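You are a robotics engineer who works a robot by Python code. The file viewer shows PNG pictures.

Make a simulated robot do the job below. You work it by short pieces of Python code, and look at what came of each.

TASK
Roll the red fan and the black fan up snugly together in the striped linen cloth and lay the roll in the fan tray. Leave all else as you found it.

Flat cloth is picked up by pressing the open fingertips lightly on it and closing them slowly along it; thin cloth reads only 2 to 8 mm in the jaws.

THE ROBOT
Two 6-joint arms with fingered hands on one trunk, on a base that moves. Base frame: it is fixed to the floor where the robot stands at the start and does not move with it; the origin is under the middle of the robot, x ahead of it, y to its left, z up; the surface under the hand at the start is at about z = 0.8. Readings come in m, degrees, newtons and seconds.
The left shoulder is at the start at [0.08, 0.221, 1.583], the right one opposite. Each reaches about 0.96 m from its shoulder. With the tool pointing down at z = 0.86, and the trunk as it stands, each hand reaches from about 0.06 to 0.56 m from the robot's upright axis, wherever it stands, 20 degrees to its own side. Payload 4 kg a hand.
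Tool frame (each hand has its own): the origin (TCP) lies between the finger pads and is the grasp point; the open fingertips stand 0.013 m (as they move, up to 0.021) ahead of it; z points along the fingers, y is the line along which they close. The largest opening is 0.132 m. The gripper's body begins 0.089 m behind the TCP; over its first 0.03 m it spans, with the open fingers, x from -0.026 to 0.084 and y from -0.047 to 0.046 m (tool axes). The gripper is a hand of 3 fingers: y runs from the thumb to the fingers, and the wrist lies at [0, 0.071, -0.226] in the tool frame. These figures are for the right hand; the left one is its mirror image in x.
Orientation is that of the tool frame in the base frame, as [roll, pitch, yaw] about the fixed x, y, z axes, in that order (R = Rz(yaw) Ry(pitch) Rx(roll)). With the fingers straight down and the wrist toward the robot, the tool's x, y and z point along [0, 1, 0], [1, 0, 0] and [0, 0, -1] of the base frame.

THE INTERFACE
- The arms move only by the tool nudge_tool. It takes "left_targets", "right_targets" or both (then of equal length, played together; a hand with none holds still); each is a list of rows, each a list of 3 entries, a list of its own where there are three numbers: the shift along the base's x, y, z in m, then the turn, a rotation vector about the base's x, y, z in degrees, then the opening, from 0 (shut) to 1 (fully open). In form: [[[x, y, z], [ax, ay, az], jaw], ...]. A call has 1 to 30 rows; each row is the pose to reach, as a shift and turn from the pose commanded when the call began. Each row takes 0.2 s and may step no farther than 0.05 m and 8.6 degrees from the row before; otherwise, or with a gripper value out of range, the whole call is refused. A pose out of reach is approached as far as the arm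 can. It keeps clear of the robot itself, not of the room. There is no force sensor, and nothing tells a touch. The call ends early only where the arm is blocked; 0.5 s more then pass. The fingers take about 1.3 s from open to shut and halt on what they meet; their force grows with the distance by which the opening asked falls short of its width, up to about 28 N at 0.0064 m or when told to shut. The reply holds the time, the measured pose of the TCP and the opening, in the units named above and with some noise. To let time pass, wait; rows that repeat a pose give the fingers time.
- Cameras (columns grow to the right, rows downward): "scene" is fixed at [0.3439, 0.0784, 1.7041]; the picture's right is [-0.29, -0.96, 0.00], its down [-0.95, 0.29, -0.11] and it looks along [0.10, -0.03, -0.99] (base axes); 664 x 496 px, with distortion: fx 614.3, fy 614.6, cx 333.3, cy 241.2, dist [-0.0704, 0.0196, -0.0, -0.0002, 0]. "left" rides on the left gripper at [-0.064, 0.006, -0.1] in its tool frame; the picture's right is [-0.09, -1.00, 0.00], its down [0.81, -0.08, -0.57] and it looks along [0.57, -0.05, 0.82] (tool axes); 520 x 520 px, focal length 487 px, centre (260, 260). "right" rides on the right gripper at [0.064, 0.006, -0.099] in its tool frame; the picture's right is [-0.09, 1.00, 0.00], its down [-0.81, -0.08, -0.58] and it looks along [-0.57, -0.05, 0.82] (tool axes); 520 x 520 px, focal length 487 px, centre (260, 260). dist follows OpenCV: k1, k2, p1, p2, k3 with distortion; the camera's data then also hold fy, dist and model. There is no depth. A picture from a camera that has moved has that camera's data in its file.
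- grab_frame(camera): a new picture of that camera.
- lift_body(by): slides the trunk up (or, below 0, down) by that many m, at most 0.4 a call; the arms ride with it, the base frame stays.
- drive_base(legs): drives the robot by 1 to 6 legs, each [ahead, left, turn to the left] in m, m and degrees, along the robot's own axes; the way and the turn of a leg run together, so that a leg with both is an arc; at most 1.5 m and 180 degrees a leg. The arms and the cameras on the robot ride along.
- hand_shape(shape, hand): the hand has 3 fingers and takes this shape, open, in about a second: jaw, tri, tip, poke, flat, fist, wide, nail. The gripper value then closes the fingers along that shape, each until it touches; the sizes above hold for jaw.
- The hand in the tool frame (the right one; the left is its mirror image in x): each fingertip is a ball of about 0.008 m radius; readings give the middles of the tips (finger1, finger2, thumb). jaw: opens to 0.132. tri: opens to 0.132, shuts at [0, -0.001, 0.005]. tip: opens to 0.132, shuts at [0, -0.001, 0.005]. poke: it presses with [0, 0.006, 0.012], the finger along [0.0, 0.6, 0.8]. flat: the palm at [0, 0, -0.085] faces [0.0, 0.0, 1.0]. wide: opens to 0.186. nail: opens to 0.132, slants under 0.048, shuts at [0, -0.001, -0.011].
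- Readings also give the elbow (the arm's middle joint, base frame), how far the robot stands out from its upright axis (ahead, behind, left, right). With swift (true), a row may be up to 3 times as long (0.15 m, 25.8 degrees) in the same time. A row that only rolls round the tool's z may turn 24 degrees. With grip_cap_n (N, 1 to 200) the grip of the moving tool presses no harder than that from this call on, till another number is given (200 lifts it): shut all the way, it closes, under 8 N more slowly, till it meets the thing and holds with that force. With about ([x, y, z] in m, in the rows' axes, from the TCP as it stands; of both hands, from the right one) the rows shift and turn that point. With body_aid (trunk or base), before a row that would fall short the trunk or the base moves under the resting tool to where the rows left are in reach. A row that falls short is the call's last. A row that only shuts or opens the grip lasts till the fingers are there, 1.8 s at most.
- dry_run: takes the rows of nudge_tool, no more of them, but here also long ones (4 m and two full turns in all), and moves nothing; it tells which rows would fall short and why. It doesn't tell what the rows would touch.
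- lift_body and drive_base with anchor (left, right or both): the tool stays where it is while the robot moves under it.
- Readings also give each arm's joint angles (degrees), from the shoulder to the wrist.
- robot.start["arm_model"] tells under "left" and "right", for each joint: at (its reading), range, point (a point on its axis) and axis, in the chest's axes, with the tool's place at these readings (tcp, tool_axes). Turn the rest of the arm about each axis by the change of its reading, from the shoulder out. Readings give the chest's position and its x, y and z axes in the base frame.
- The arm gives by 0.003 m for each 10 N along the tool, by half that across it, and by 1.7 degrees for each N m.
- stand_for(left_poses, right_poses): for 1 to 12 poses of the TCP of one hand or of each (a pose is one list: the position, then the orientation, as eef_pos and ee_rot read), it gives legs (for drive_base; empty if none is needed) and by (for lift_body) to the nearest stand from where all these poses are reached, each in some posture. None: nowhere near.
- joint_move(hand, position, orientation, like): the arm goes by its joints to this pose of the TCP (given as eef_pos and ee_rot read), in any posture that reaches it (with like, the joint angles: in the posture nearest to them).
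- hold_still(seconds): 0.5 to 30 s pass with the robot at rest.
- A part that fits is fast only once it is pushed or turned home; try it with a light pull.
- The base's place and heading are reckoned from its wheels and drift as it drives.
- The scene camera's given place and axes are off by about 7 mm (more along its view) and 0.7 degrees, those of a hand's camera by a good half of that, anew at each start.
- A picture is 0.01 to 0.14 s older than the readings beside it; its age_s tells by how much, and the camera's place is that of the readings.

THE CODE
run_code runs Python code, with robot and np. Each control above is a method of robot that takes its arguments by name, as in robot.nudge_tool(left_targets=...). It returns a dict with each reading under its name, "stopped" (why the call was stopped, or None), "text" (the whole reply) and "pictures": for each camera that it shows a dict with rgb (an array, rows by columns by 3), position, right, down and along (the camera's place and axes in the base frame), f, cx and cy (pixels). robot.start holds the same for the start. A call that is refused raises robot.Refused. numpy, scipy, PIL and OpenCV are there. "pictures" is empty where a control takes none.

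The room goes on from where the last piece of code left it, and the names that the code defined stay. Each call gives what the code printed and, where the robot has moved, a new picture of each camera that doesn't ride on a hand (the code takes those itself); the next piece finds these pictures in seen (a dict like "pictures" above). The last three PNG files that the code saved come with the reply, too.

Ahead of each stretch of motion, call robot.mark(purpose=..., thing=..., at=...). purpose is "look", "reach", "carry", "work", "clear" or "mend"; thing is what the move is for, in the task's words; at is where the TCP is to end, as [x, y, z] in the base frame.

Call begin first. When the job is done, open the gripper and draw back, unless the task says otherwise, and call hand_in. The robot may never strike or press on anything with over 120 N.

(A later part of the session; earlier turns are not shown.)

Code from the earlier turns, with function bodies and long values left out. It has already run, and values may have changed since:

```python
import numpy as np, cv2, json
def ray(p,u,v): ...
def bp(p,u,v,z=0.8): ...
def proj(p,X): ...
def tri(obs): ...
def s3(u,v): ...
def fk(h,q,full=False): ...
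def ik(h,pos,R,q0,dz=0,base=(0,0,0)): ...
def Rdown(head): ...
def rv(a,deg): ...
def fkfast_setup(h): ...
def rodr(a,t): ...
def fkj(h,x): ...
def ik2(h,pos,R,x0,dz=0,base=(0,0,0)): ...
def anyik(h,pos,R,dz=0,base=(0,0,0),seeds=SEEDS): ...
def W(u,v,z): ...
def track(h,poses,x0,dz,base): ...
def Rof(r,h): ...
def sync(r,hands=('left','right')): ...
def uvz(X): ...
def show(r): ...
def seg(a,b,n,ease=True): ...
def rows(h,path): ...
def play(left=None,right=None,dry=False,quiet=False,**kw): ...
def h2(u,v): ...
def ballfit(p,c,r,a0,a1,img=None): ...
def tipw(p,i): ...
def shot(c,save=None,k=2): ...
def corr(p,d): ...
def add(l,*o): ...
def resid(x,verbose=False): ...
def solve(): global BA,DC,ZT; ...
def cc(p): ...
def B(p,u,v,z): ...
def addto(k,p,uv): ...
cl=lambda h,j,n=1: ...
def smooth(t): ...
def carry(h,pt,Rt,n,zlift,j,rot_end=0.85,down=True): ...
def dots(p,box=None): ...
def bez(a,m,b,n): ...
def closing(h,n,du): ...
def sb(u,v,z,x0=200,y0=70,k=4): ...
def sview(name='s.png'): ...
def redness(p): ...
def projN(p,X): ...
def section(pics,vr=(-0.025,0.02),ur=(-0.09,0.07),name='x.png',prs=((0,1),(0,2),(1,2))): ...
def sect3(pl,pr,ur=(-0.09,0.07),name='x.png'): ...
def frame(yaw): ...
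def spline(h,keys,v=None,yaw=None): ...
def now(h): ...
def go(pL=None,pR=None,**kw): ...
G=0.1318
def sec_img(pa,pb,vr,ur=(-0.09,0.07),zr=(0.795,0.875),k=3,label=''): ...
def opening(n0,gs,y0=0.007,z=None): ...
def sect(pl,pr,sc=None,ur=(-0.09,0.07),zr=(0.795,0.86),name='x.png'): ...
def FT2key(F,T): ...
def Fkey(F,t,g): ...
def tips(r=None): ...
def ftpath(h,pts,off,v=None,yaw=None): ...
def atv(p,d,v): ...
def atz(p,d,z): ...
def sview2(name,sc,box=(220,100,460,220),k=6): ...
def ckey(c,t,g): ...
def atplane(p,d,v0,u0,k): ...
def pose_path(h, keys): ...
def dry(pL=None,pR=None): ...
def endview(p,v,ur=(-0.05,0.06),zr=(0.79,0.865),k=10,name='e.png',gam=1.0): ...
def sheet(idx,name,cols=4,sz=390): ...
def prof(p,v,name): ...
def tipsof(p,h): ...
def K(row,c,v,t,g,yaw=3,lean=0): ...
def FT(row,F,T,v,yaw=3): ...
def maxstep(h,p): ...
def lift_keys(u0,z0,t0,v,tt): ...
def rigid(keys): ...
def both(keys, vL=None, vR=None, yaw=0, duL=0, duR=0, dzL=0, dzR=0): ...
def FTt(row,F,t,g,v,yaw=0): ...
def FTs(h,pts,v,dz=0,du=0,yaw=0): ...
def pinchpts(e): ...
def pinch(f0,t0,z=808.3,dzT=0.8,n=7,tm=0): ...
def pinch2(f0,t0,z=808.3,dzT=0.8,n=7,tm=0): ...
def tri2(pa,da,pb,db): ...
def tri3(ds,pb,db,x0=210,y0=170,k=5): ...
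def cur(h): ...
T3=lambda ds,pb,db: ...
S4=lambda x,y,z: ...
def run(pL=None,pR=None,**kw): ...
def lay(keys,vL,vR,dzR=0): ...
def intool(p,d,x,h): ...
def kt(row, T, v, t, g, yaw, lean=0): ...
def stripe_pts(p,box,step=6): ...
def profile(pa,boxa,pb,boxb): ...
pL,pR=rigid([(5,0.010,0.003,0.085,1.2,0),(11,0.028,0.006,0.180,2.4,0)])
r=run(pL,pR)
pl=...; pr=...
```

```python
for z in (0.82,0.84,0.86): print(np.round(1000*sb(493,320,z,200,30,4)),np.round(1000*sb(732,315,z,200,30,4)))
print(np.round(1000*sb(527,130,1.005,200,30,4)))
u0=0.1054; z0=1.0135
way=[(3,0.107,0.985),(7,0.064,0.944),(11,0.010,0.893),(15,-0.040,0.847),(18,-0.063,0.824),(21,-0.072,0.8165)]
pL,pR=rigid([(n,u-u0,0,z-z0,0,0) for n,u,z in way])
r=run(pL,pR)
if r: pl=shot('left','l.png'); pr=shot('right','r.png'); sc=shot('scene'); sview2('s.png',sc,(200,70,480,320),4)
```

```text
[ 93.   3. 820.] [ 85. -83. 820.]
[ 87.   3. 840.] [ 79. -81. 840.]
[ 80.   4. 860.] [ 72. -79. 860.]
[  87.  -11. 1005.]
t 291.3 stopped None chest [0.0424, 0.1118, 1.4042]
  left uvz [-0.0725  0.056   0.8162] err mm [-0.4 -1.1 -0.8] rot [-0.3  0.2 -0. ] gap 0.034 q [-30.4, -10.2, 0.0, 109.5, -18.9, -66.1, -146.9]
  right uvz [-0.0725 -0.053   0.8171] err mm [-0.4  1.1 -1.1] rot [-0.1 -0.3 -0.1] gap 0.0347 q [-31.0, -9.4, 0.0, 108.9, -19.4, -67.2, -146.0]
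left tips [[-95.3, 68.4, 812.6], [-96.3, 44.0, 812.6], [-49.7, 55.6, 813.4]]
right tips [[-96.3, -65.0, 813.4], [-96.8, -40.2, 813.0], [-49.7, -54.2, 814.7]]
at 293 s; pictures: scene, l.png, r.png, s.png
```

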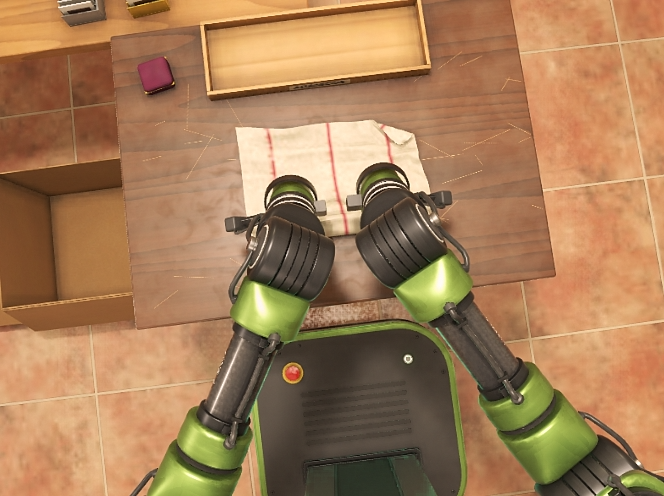

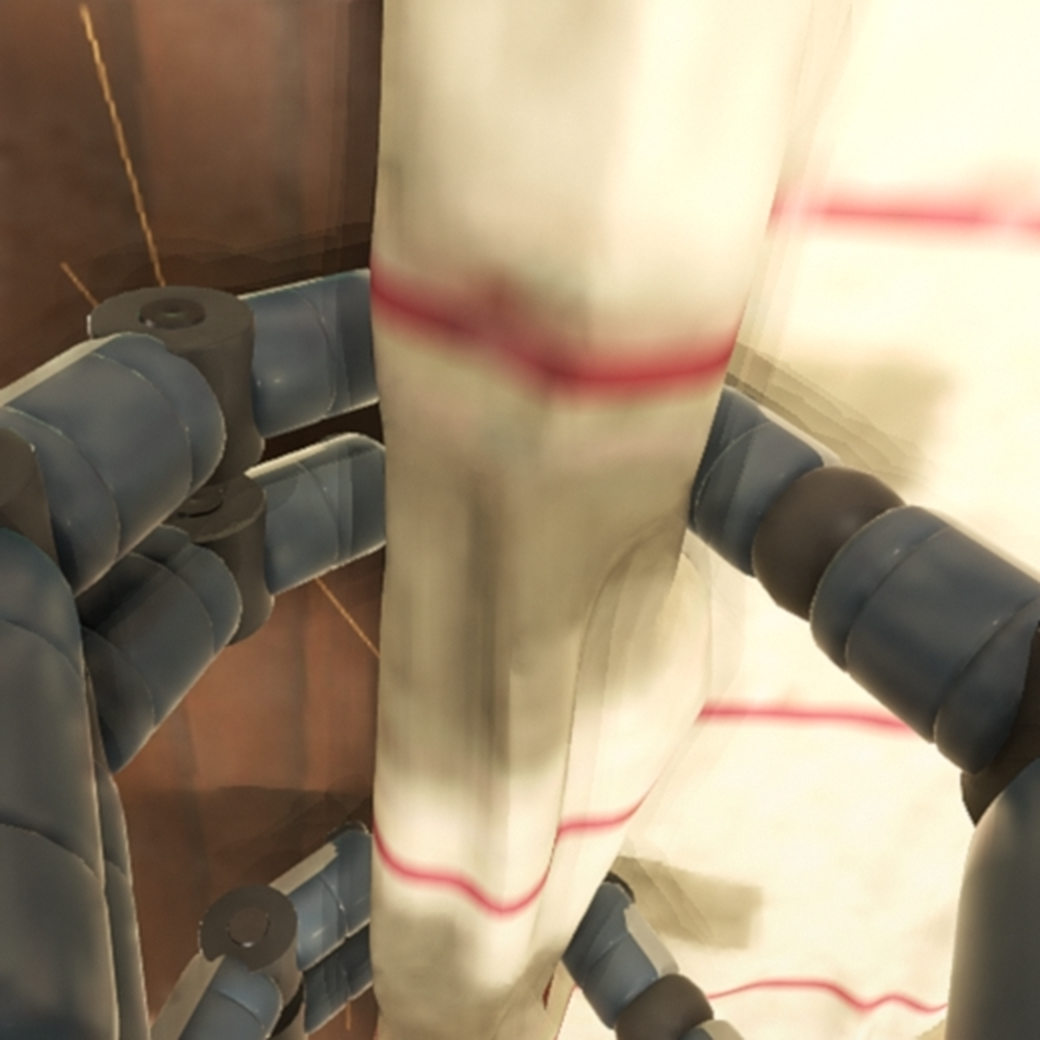

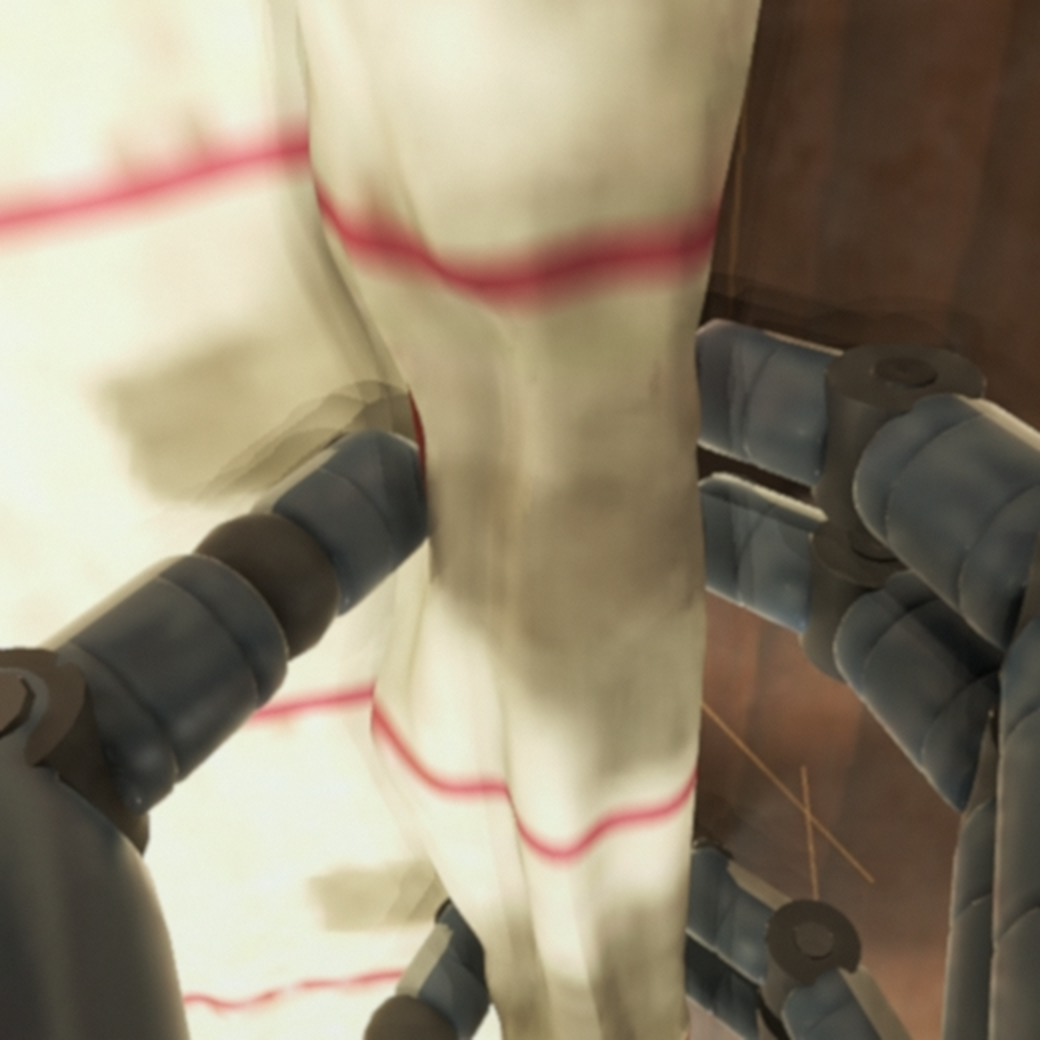

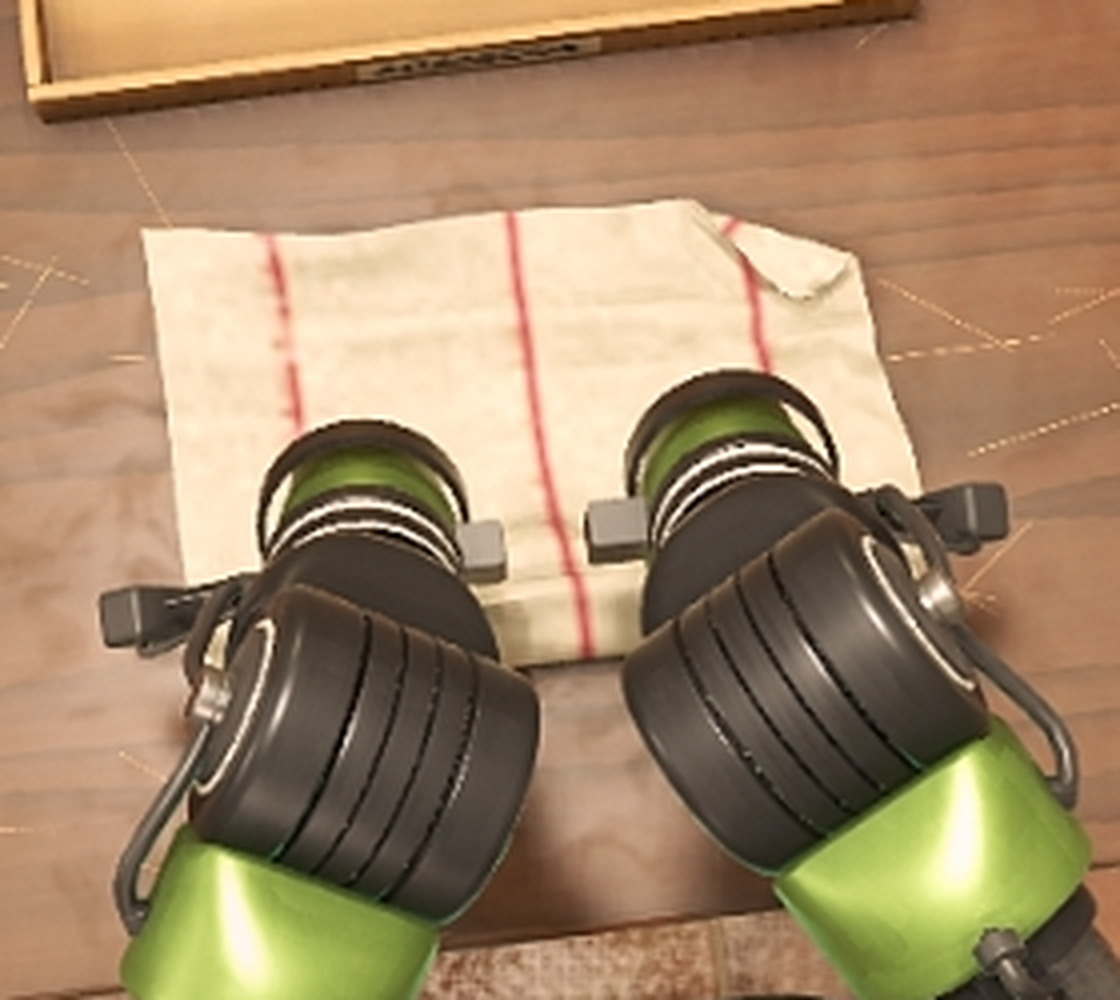

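```python
for x,y in [(142,229),(270,236),(340,234),(420,222),(511,212),(600,207),(690,199),(735,220),(852,253),(800,300),(180,580),(920,485),(298,425),(765,370),(560,530)]:
    print((x,y),np.round(1000*sb(x,y,0.803,200,70,4)))
print(cur('left'),cur('right'))
robot.mark(purpose='reach',thing='striped linen cloth',at=[float(x) for x in W(0.055,0.075,0.813)])
pL=pose_path('left',[cur('left'),K(1,(-72,811.6),0.057,2,24,0,-1),K(2,(-72,811.6),0.057,2,33,0,-1),K(4,(-69.5,813),0.057,1,48,0,-1),K(7,(-66,852),0.060,0,50,0,0),K(12,(20,852),0.072,0,38,0),K(16,(54,826),0.076,0,31,-1)])
pR=pose_path('right',[cur('right'),K(1,(-72,812.6),-0.054,3,24,0,1),K(2,(-72,812.6),-0.054,3,33,0,1),K(4,(-69.5,814),-0.054,1,48,0,1),K(7,(-66,853),-0.055,0,50,0,0),K(12,(20,853),-0.055,0,38,0),K(16,(49,827),-0.054,0,31,-2)])
r=run(pL,pR)
if r: pl=shot('left','l.png'); pr=shot('right','r.png'); sc=shot('scene'); sview2('s.png',sc,(200,70,480,320),4)
```

```text
(142, 229) [ 88. 135. 803.]
(270, 236) [ 80.  88. 803.]
(340, 234) [ 78.  62. 803.]
(420, 222) [ 79.  33. 803.]
(511, 212) [ 78.  -1. 803.]
(600, 207) [ 76. -34. 803.]
(690, 199) [ 76. -68. 803.]
(735, 220) [ 66. -83. 803.]
(852, 253) [  48. -125.  803.]
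(800, 300) [  33. -103.  803.]
(180, 580) [-44. 134. 803.]
(920, 485) [ -41. -138.  803.]
(298, 425) [  8.  85. 803.]
(765, 370) [  8. -87. 803.]
(560, 530) [-42.  -6. 803.]
(0, np.float64(-0.07206558726851053), np.float64(0.057048045481523715), np.float64(0.8169971978042878), np.float64(2.0000000000000004), np.float64(-1.0000000000000013), np.float64(-0.09999999999999835), np.float64(22.000000000000007)) (0, np.float64(-0.07203312964794041), np.float64(-0.0540480454815237), np.float64(0.818193695859871), np.float64(3.0), np.float64(1.0000000000000013), np.float64(-0.09999999999999735), np.float64(22.000000000000007))
t 296.5 stopped None chest [0.043, 0.1114, 1.4034]
  left uvz [0.0537 0.0753 0.8304] err mm [-0.3 -0.7 -0.2] rot [-0.3  0.  -0. ] gap 0.0311 q [-20.2, 5.0, 0.0, 95.4, -13.6, -62.4, -158.7]
  right uvz [ 0.0502 -0.0531  0.8296] err mm [ 1.2  0.9 -2. ] rot [-0.  -0.1  0.1] gap 0.0305 q [-24.0, 5.8, 0.0, 94.1, -18.4, -63.8, -151.2]
left tips [[30.9, 87.8, 825.5], [30.8, 63.7, 825.5], [77.7, 75.0, 826.6]]
right tips [[27.2, -64.3, 823.2], [27.7, -40.6, 824.6], [74.2, -53.7, 825.1]]
at 297 s; pictures: scene, l.png, r.png, s.png
```

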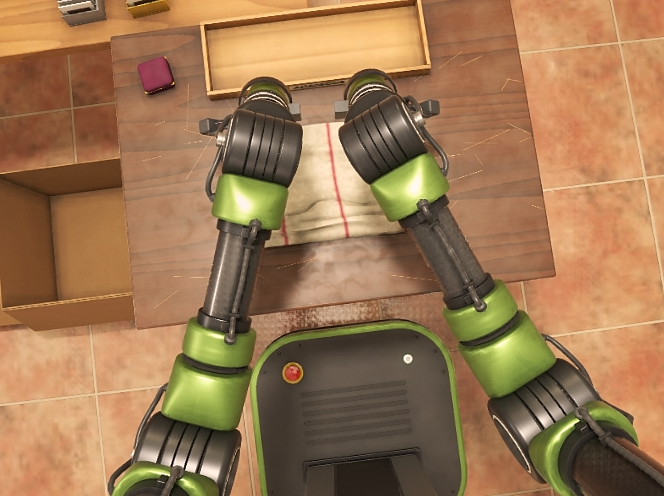

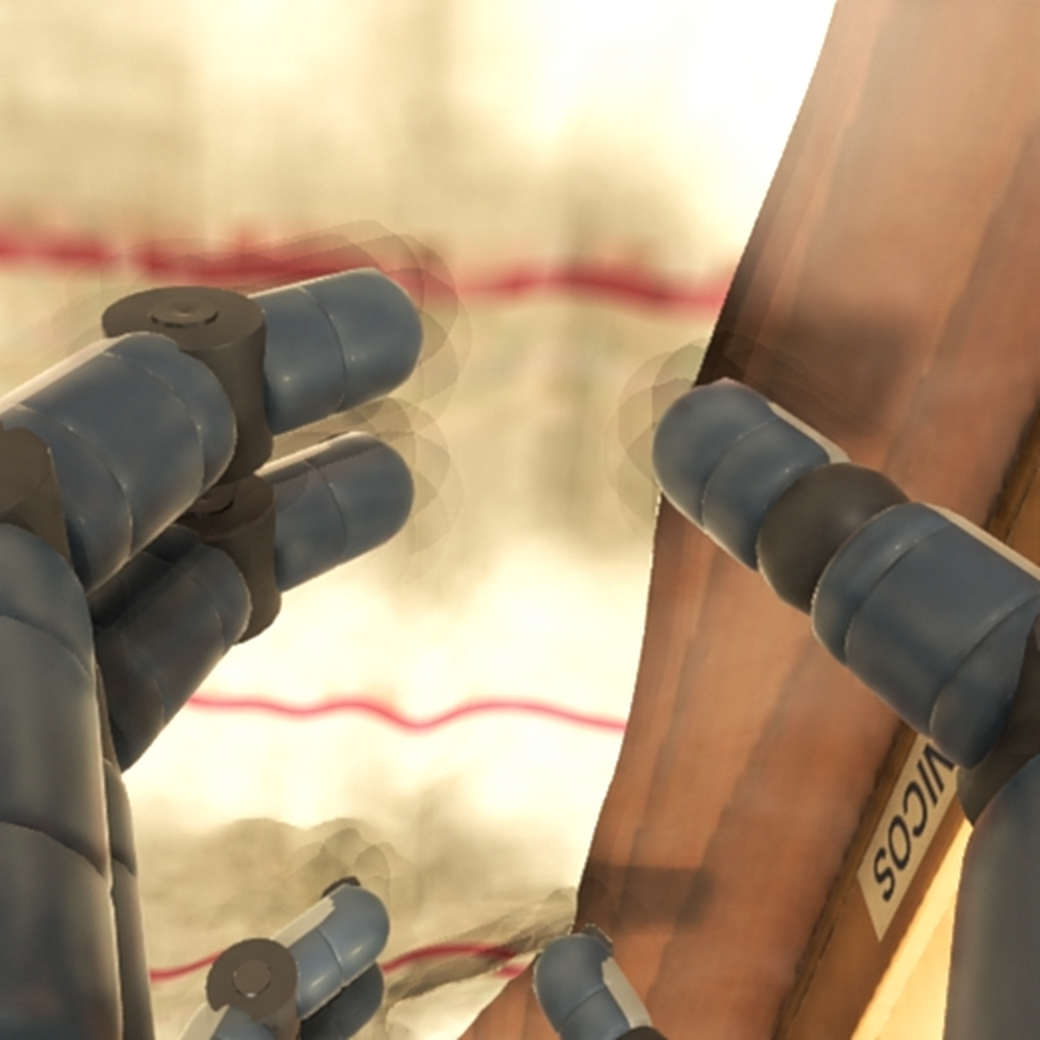

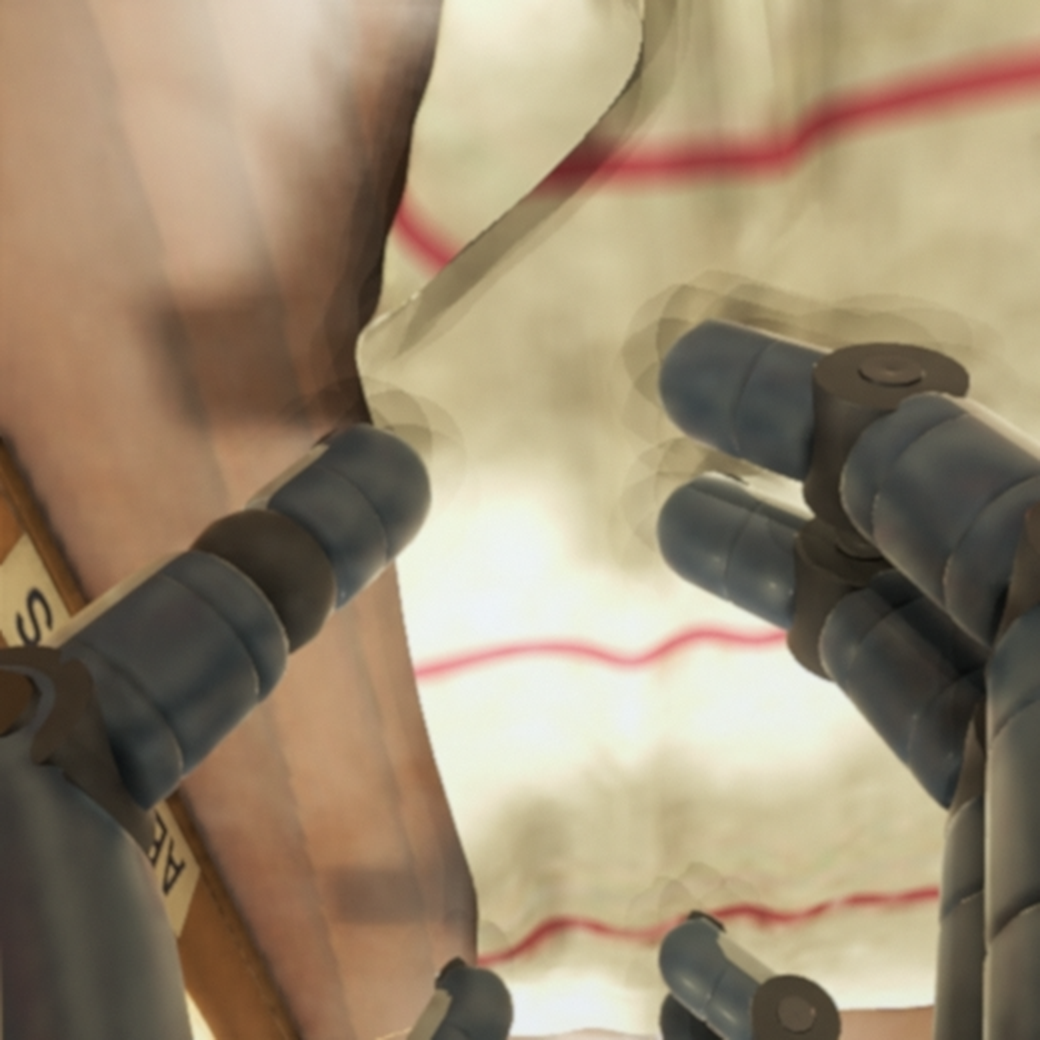

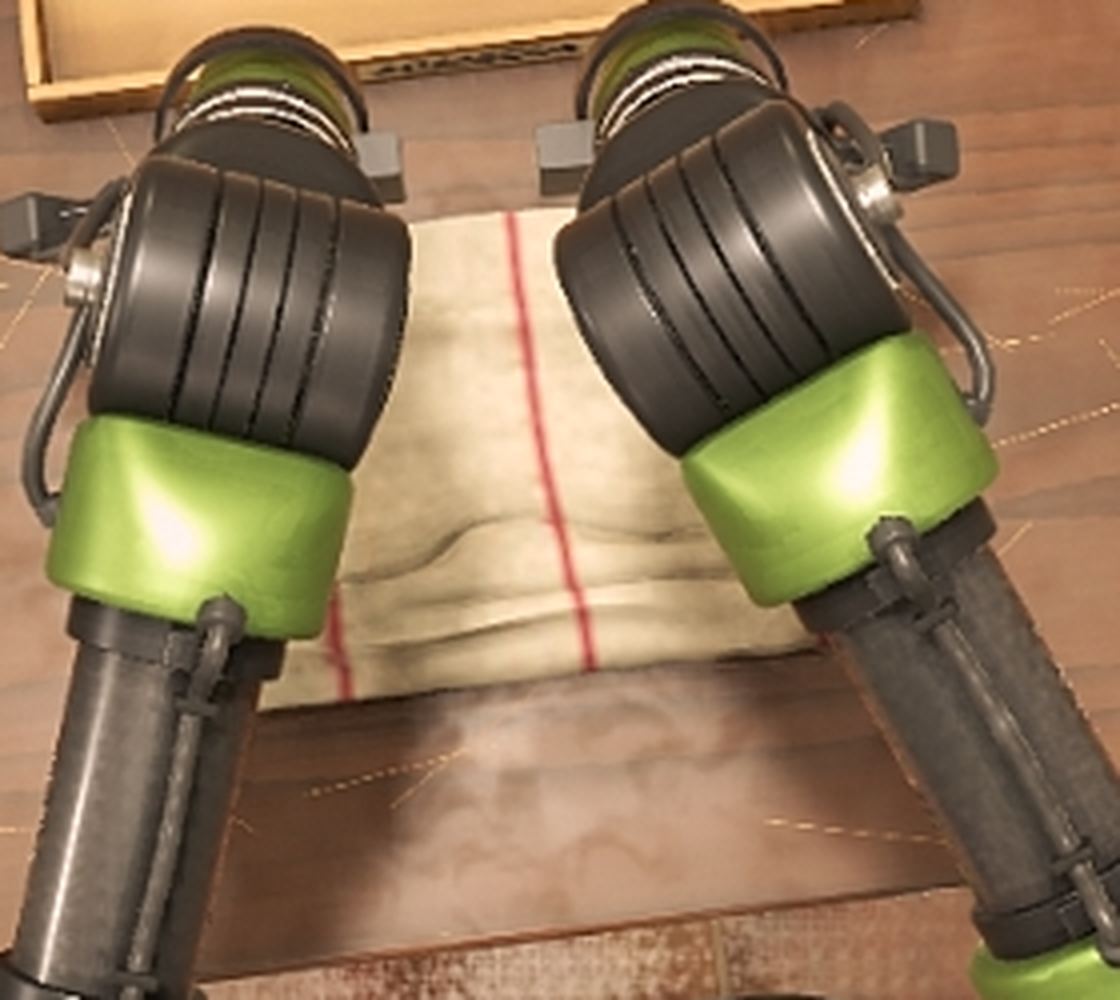

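```python
def profile(pa,boxa,pb,boxb,v0=-8):
    A=stripe_pts(pa,boxa,10); Bp=stripe_pts(pb,boxb,2); res=[]
    for a in A:
        c=[tri2(pa,a,pb,b) for b in Bp]; c=[x for x in c if abs(x[0][1]-v0)<22]
        if c:
            x=min(c,key=lambda x:x[1])
            if x[1]<1.5: res.append(x[0])
    return res
print(profile(pl,(195,680,627,745),pr,(418,615,785,690),0)[::2])
print(profile(pl,(255,235,727,320),pr,(480,890,935,975),87)[::2])
print(tri2(pl,(727,297),pr,(481,960)),tri2(pl,(627,726),pr,(418,675)))
for d in [(727,297),(700,375),(660,500),(648,620),(627,726),(600,830),(578,915)]: print('L',d,tuple(atz(pl,d,z).tolist() for z in (0.803,0.811)))
for d in [(357,350),(370,420),(398,580),(418,675),(445,790),(475,890)]: print('R',d,tuple(atz(pr,d,z).tolist() for z in (0.803,0.811)))
for x,y in [(590,672),(346,700),(260,710),(810,650),(550,522),(335,585),(660,535),(578,605),(340,625)]: print((x,y),np.round(1000*sb(x,y,0.82,200,70,4)))
```

```text
[[10.5, -1.5, 806.6], [13.8, -2.0, 807.2], [17.6, -2.2, 807.2], [21.0, -2.2, 806.0], [24.7, -2.1, 804.7], [28.7, -1.8, 805.2], [32.6, -1.5, 807.2], [36.7, -1.5, 809.3], [40.5, -1.9, 809.3], [44.0, -1.9, 807.3], [47.8, -1.6, 805.2], [51.6, -1.3, 804.0], [55.5, -1.4, 803.6], [59.3, -1.2, 803.5], [63.3, -1.3, 804.2], [67.3, -1.3, 805.2], [71.0, -1.4, 806.3], [74.7, -1.2, 807.0]]
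[[14.8, 84.6, 804.6], [17.4, 84.5, 804.0], [20.0, 85.1, 804.2], [62.2, 86.4, 804.8], [65.0, 86.5, 805.5], [67.5, 86.9, 807.4]]
([79.0, 88.0, 810.3], np.float64(1.7)) ([78.0, -0.7, 807.6], np.float64(2.0))
L (727, 297) ([81.7, 84.9, 803.0], [79.7, 88.2, 811.0])
L (700, 375) ([80.2, 72.2, 803.0], [78.2, 76.2, 811.0])
L (660, 500) ([77.9, 48.8, 803.0], [76.1, 54.3, 811.0])
L (648, 620) ([80.0, 22.3, 803.0], [78.1, 29.4, 811.0])
L (627, 726) ([80.2, -6.0, 803.0], [78.2, 2.8, 811.0])
L (600, 830) ([79.0, -39.6, 803.0], [77.1, -28.7, 811.0])
L (578, 915) ([77.9, -72.6, 803.0], [76.1, -59.7, 811.0])
R (357, 350) ([75.2, -63.4, 803.0], [73.3, -66.9, 811.0])
R (370, 420) ([75.8, -51.4, 803.0], [73.8, -55.7, 811.0])
R (398, 580) ([77.6, -19.5, 803.0], [75.5, -25.7, 811.0])
R (418, 675) ([78.2, 3.4, 803.0], [76.1, -4.1, 811.0])
R (445, 790) ([78.5, 36.4, 803.0], [76.4, 26.9, 811.0])
R (475, 890) ([77.4, 71.3, 803.0], [75.4, 59.8, 811.0])
(590, 672) [-97. -10. 820.]
(346, 700) [-97.  77. 820.]
(260, 710) [-97. 108. 820.]
(810, 650) [-98. -88. 820.]
(550, 522) [-42.  -2. 820.]
(335, 585) [-56.  77. 820.]
(660, 535) [-51. -40. 820.]
(578, 605) [-73.  -8. 820.]
(340, 625) [-70.  76. 820.]
at 297 s; pictures: none, as the robot has not moved
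```

```python
pL=pose_path('left',[cur('left'),FT(3,(43,817),(93,816),0.078,-1),FT(5,(43,809.6),(93,809.3),0.078,-1)])
pR=pose_path('right',[cur('right'),FT(3,(41,818.5),(90,817.5),-0.054,-1),FT(5,(41,811),(90,810.7),-0.054,-1)])
r=run(pL,pR)
if r: pl=shot('left','l.png'); pr=shot('right','r.png')
```

```text
t 298.2 stopped None chest [0.0427, 0.1114, 1.4035]
  left uvz [0.0678 0.0773 0.8154] err mm [ 0.1 -0.7  1.3] rot [-0.1  0.1 -0. ] gap 0.0325 q [-19.1, 8.0, 0.0, 89.4, -12.6, -61.0, -159.4]
  right uvz [ 0.0662 -0.0528  0.8147] err mm [ 1.1  1.2 -0.8] rot [-0.1 -0.4 -0.3] gap 0.0312 q [-22.8, 9.0, 0.0, 88.0, -16.9, -61.9, -152.6]
left tips [[44.2, 90.4, 811.4], [43.3, 65.3, 811.0], [92.5, 76.7, 809.9]]
right tips [[41.7, -64.8, 810.5], [43.5, -40.6, 810.2], [90.1, -53.3, 809.6]]
at 298 s; pictures: scene, l.png, r.png
```

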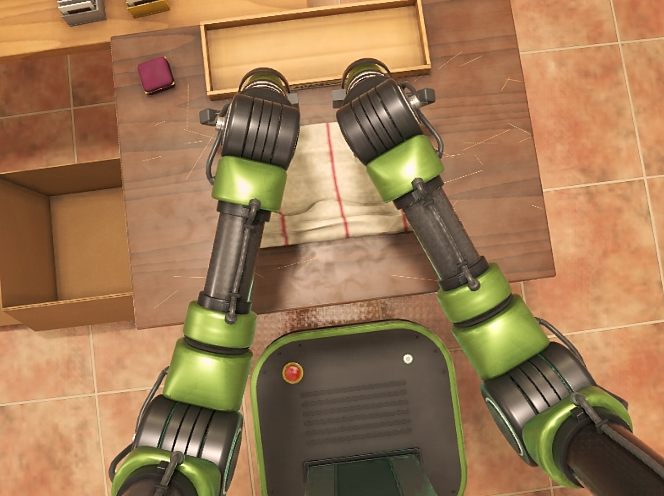

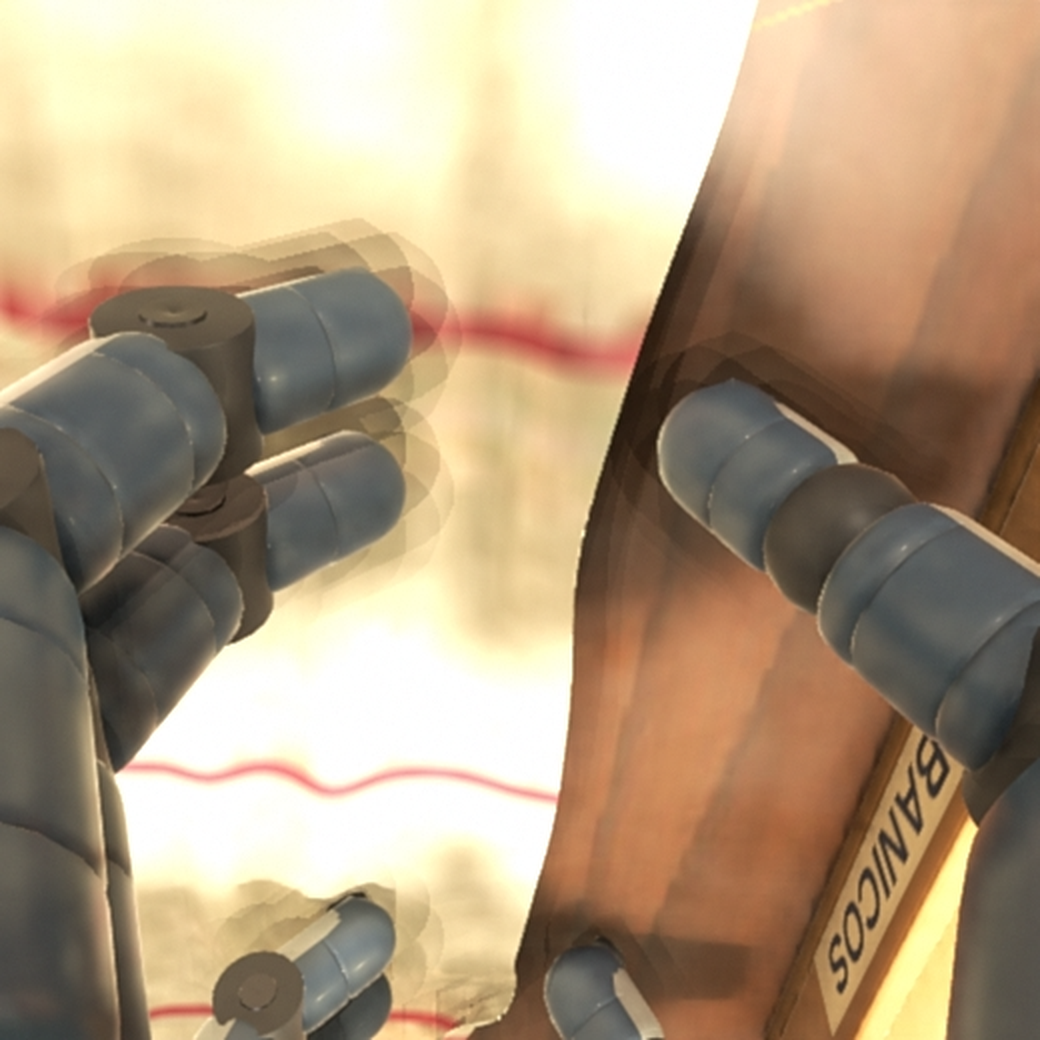

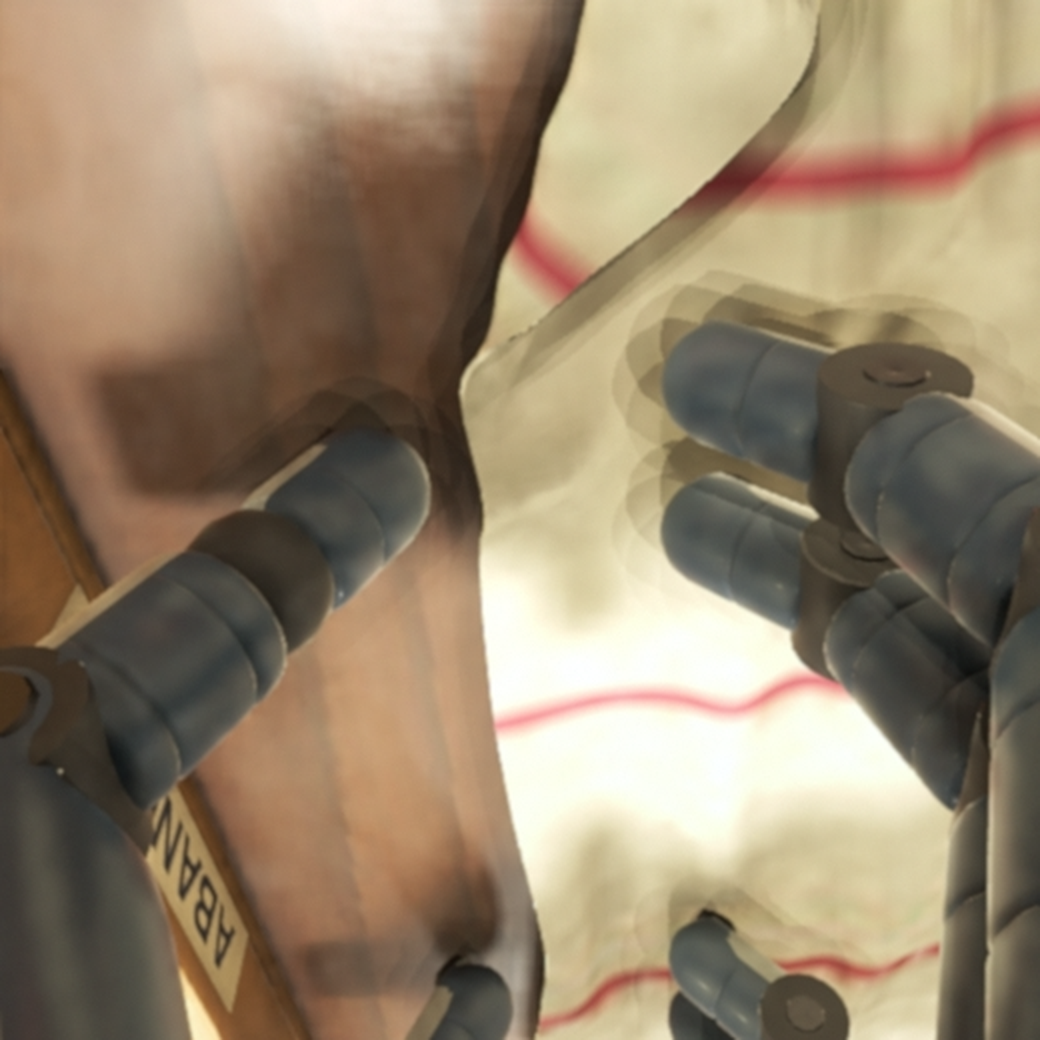

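```python
print(tri2(pl,(638,352),pr,(540,1025)),tri2(pl,(557,797),pr,(497,726)))
for d in [(615,420),(600,480)]: print('L',d,tuple(atz(pl,d,z).tolist() for z in (0.805,0.812)))
for d in [(462,390),(470,440),(482,520)]: print('R',d,tuple(atz(pr,d,z).tolist() for z in (0.805,0.812)))
print(tri2(pl,(512,1005),pr,(462,390)))
```

```text
([79.6, 89.1, 810.2], np.float64(1.7)) ([78.3, -0.3, 806.5], np.float64(2.2))
L (615, 420) ([79.6, 76.4, 805.0], [78.7, 80.4, 812.0])
L (600, 480) ([78.8, 66.7, 805.0], [78.0, 71.2, 812.0])
R (462, 390) ([74.2, -62.7, 805.0], [73.6, -66.2, 812.0])
R (470, 440) ([74.2, -55.0, 805.0], [73.6, -59.0, 812.0])
R (482, 520) ([74.4, -41.5, 805.0], [73.7, -46.3, 812.0])
([75.0, -65.3, 810.3], np.float64(2.5))
at 298 s; pictures: none, as the robot has not moved
```

```python
pL=pose_path('left',[cur('left'),FT(2,(43,809.4),(87,807.8),0.078,-1),FT(5,(43,809.4),(75,808.4),0.078,-1),FT(9,(43.5,809.6),(61.5,809.6),0.078,-1),FT(10,(44,809.8),(60.5,810.2),0.078,-1),FT(12,(44,809.9),(60.5,810.4),0.078,-1)])
pR=pose_path('right',[cur('right'),FT(2,(41,810.8),(83,809.4),-0.054,-1),FT(5,(41,810.8),(72,810),-0.054,-1),FT(9,(41.5,811),(59.5,811.1),-0.054,-1),FT(10,(42,811.2),(58.5,811.6),-0.054,-1),FT(12,(42,811.3),(58.5,811.8),-0.054,-1)])
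print([round(p[2]*G*1000,1) for p in pL])
r=run(pL,pR,grip_cap_n=11)
if r: pl=shot('left','l.png'); pr=shot('right','r.png')
```

```text
[np.float64(30.2), np.float64(27.0), np.float64(23.2), np.float64(19.0), np.float64(15.0), np.float64(11.0), np.float64(6.8), np.float64(3.3), np.float64(1.0), np.float64(0.0), np.float64(0.0), np.float64(0.0)]
t 301.2 stopped None chest [0.0431, 0.1114, 1.4034]
  left uvz [0.0525 0.0773 0.8152] err mm [ 0.3 -0.7  0.4] rot [-0.1  0.1  0.2] gap 0.0063 q [-19.6, 6.2, 0.0, 91.7, -12.7, -62.3, -159.1]
  right uvz [ 0.0485 -0.0535  0.8146] err mm [-1.7  0.5 -1.6] rot [-0.2 -0.1  0.1] gap 0.0047 q [-23.3, 7.1, 0.0, 90.5, -16.5, -63.3, -152.8]
left tips [[46.4, 89.9, 812.7], [47.5, 65.8, 813.0], [58.7, 77.4, 813.7]]
right tips [[42.1, -65.3, 812.0], [43.4, -41.8, 812.0], [54.1, -53.6, 812.5]]
at 301 s; pictures: scene, l.png, r.png
```

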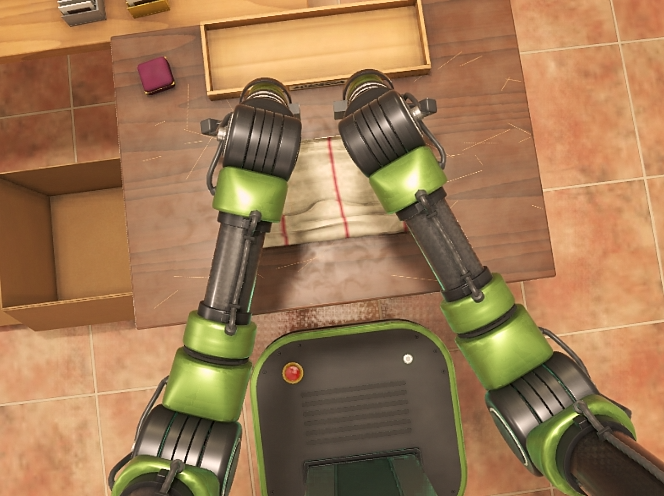

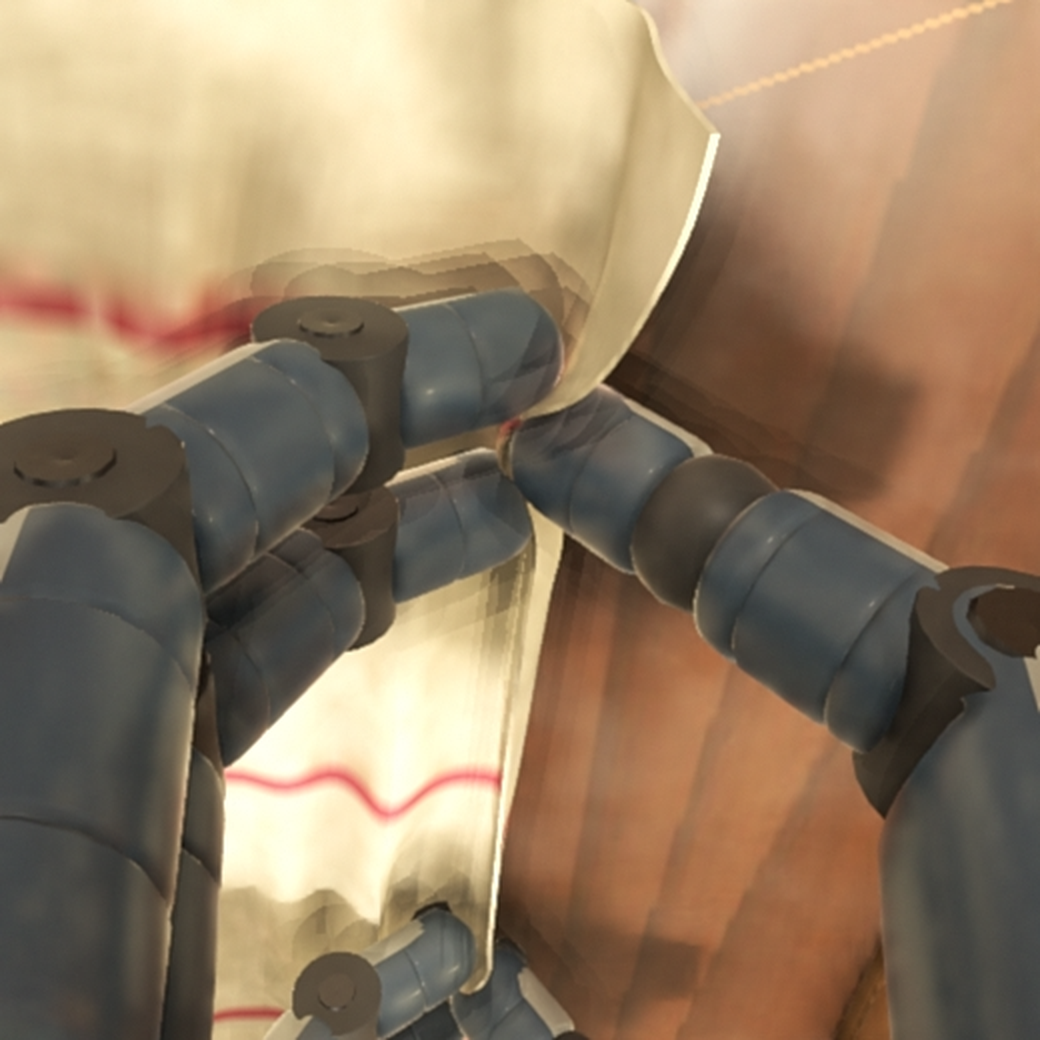

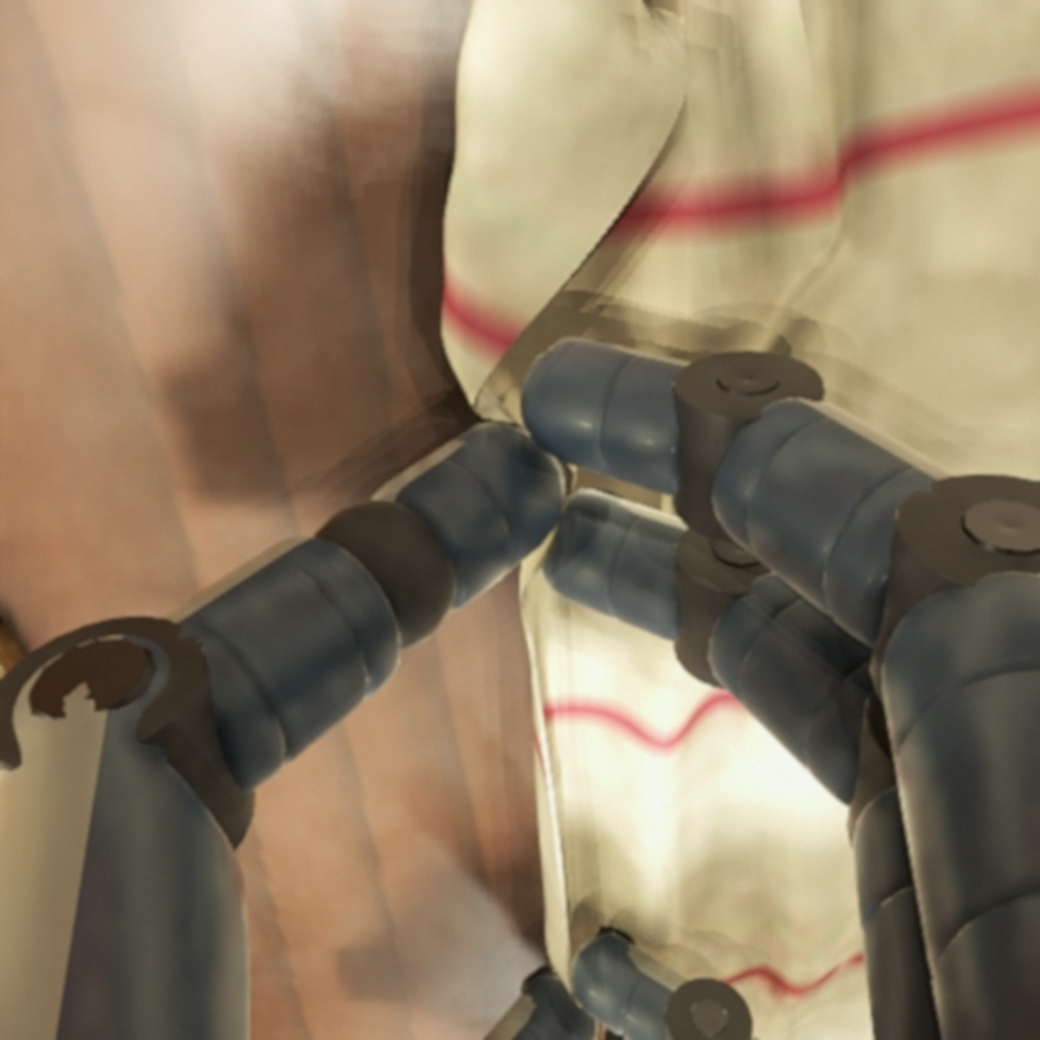

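```python
def arc(ts):
    pts=[(2,(50,822)),(5,(41,853)),(8,(16,887)),(11,(-25,910)),(14,(-73,912)),(17,(-115,893)),(20,(-137,860)),(23,(-141,832))]
    pL=pose_path('left',[cur('left')]+[K(n,p,0.078+0.003*min(n/14,1),t,0,-1+min(n/10,1)) for (n,p),t in zip(pts,ts)])
    pR=pose_path('right',[cur('right')]+[K(n,(p[0]-2*max(0,1-n/14),p[1]+1),-0.054+0.003*min(n/14,1),t,0,-1+min(n/10,1)) for (n,p),t in zip(pts,ts)])
    return pL,pR
for ts in ([0,0,-2,-8,-15,-22,-28,-30],[0,0,-2,-6,-10,-14,-18,-20],[0,0,0,-2,-5,-8,-10,-10]):
    pL,pR=arc(ts); print(ts,dry(pL,pR))
```

```text
[0, 0, -2, -8, -15, -22, -28, -30] every row is in reach
[0, 0, -2, -6, -10, -14, -18, -20] every row is in reach
[0, 0, 0, -2, -5, -8, -10, -10] every row is in reach
at 301 s; pictures: scene
```

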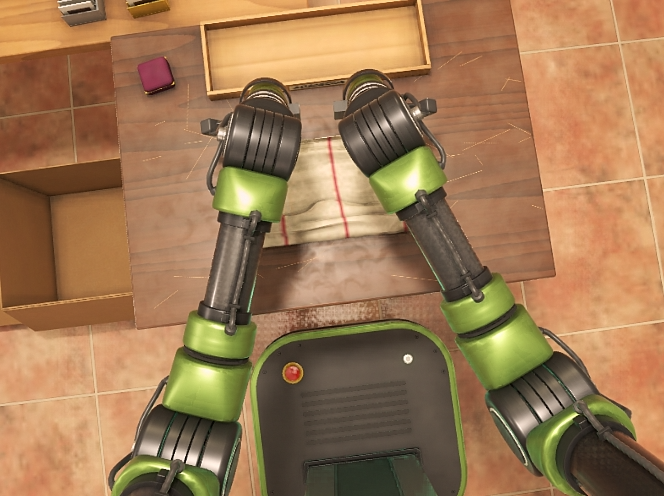

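```python
robot.mark(purpose='work',thing='striped linen cloth',at=[float(x) for x in W(-0.143,0.081,0.836)])
pL,pR=arc([0,0,-3,-10,-18,-25,-30,-32])
r=run(pL,pR)
if r: pl=shot('left','l.png'); pr=shot('right','r.png'); sc=shot('scene'); sview2('s.png',sc,(220,160,460,330),5)
```

```text
t 306.9 stopped None chest [0.0399, 0.112, 1.4037]
  left uvz [-0.1438  0.0802  0.8374] err mm [-0.3 -0.8  1.5] rot [-0.5 -0.1  0.1] gap 0.0061 q [-58.8, -33.1, 0.0, 116.3, -73.2, -58.2, -92.6]
  right uvz [-0.1438 -0.0511  0.8359] err mm [-0.4 -0.1 -1. ] rot [-0.3  0.  -0.3] gap 0.0042 q [-64.3, -28.4, 0.0, 113.7, -72.3, -64.6, -93.7]
left tips [[-147.6, 92.7, 831.6], [-148.3, 67.9, 829.9], [-138.9, 80.3, 839.4]]
right tips [[-147.6, -62.9, 830.2], [-146.9, -39.4, 829.1], [-138.1, -51.1, 837.3]]
at 308 s; pictures: scene, l.png, r.png, s.png
```

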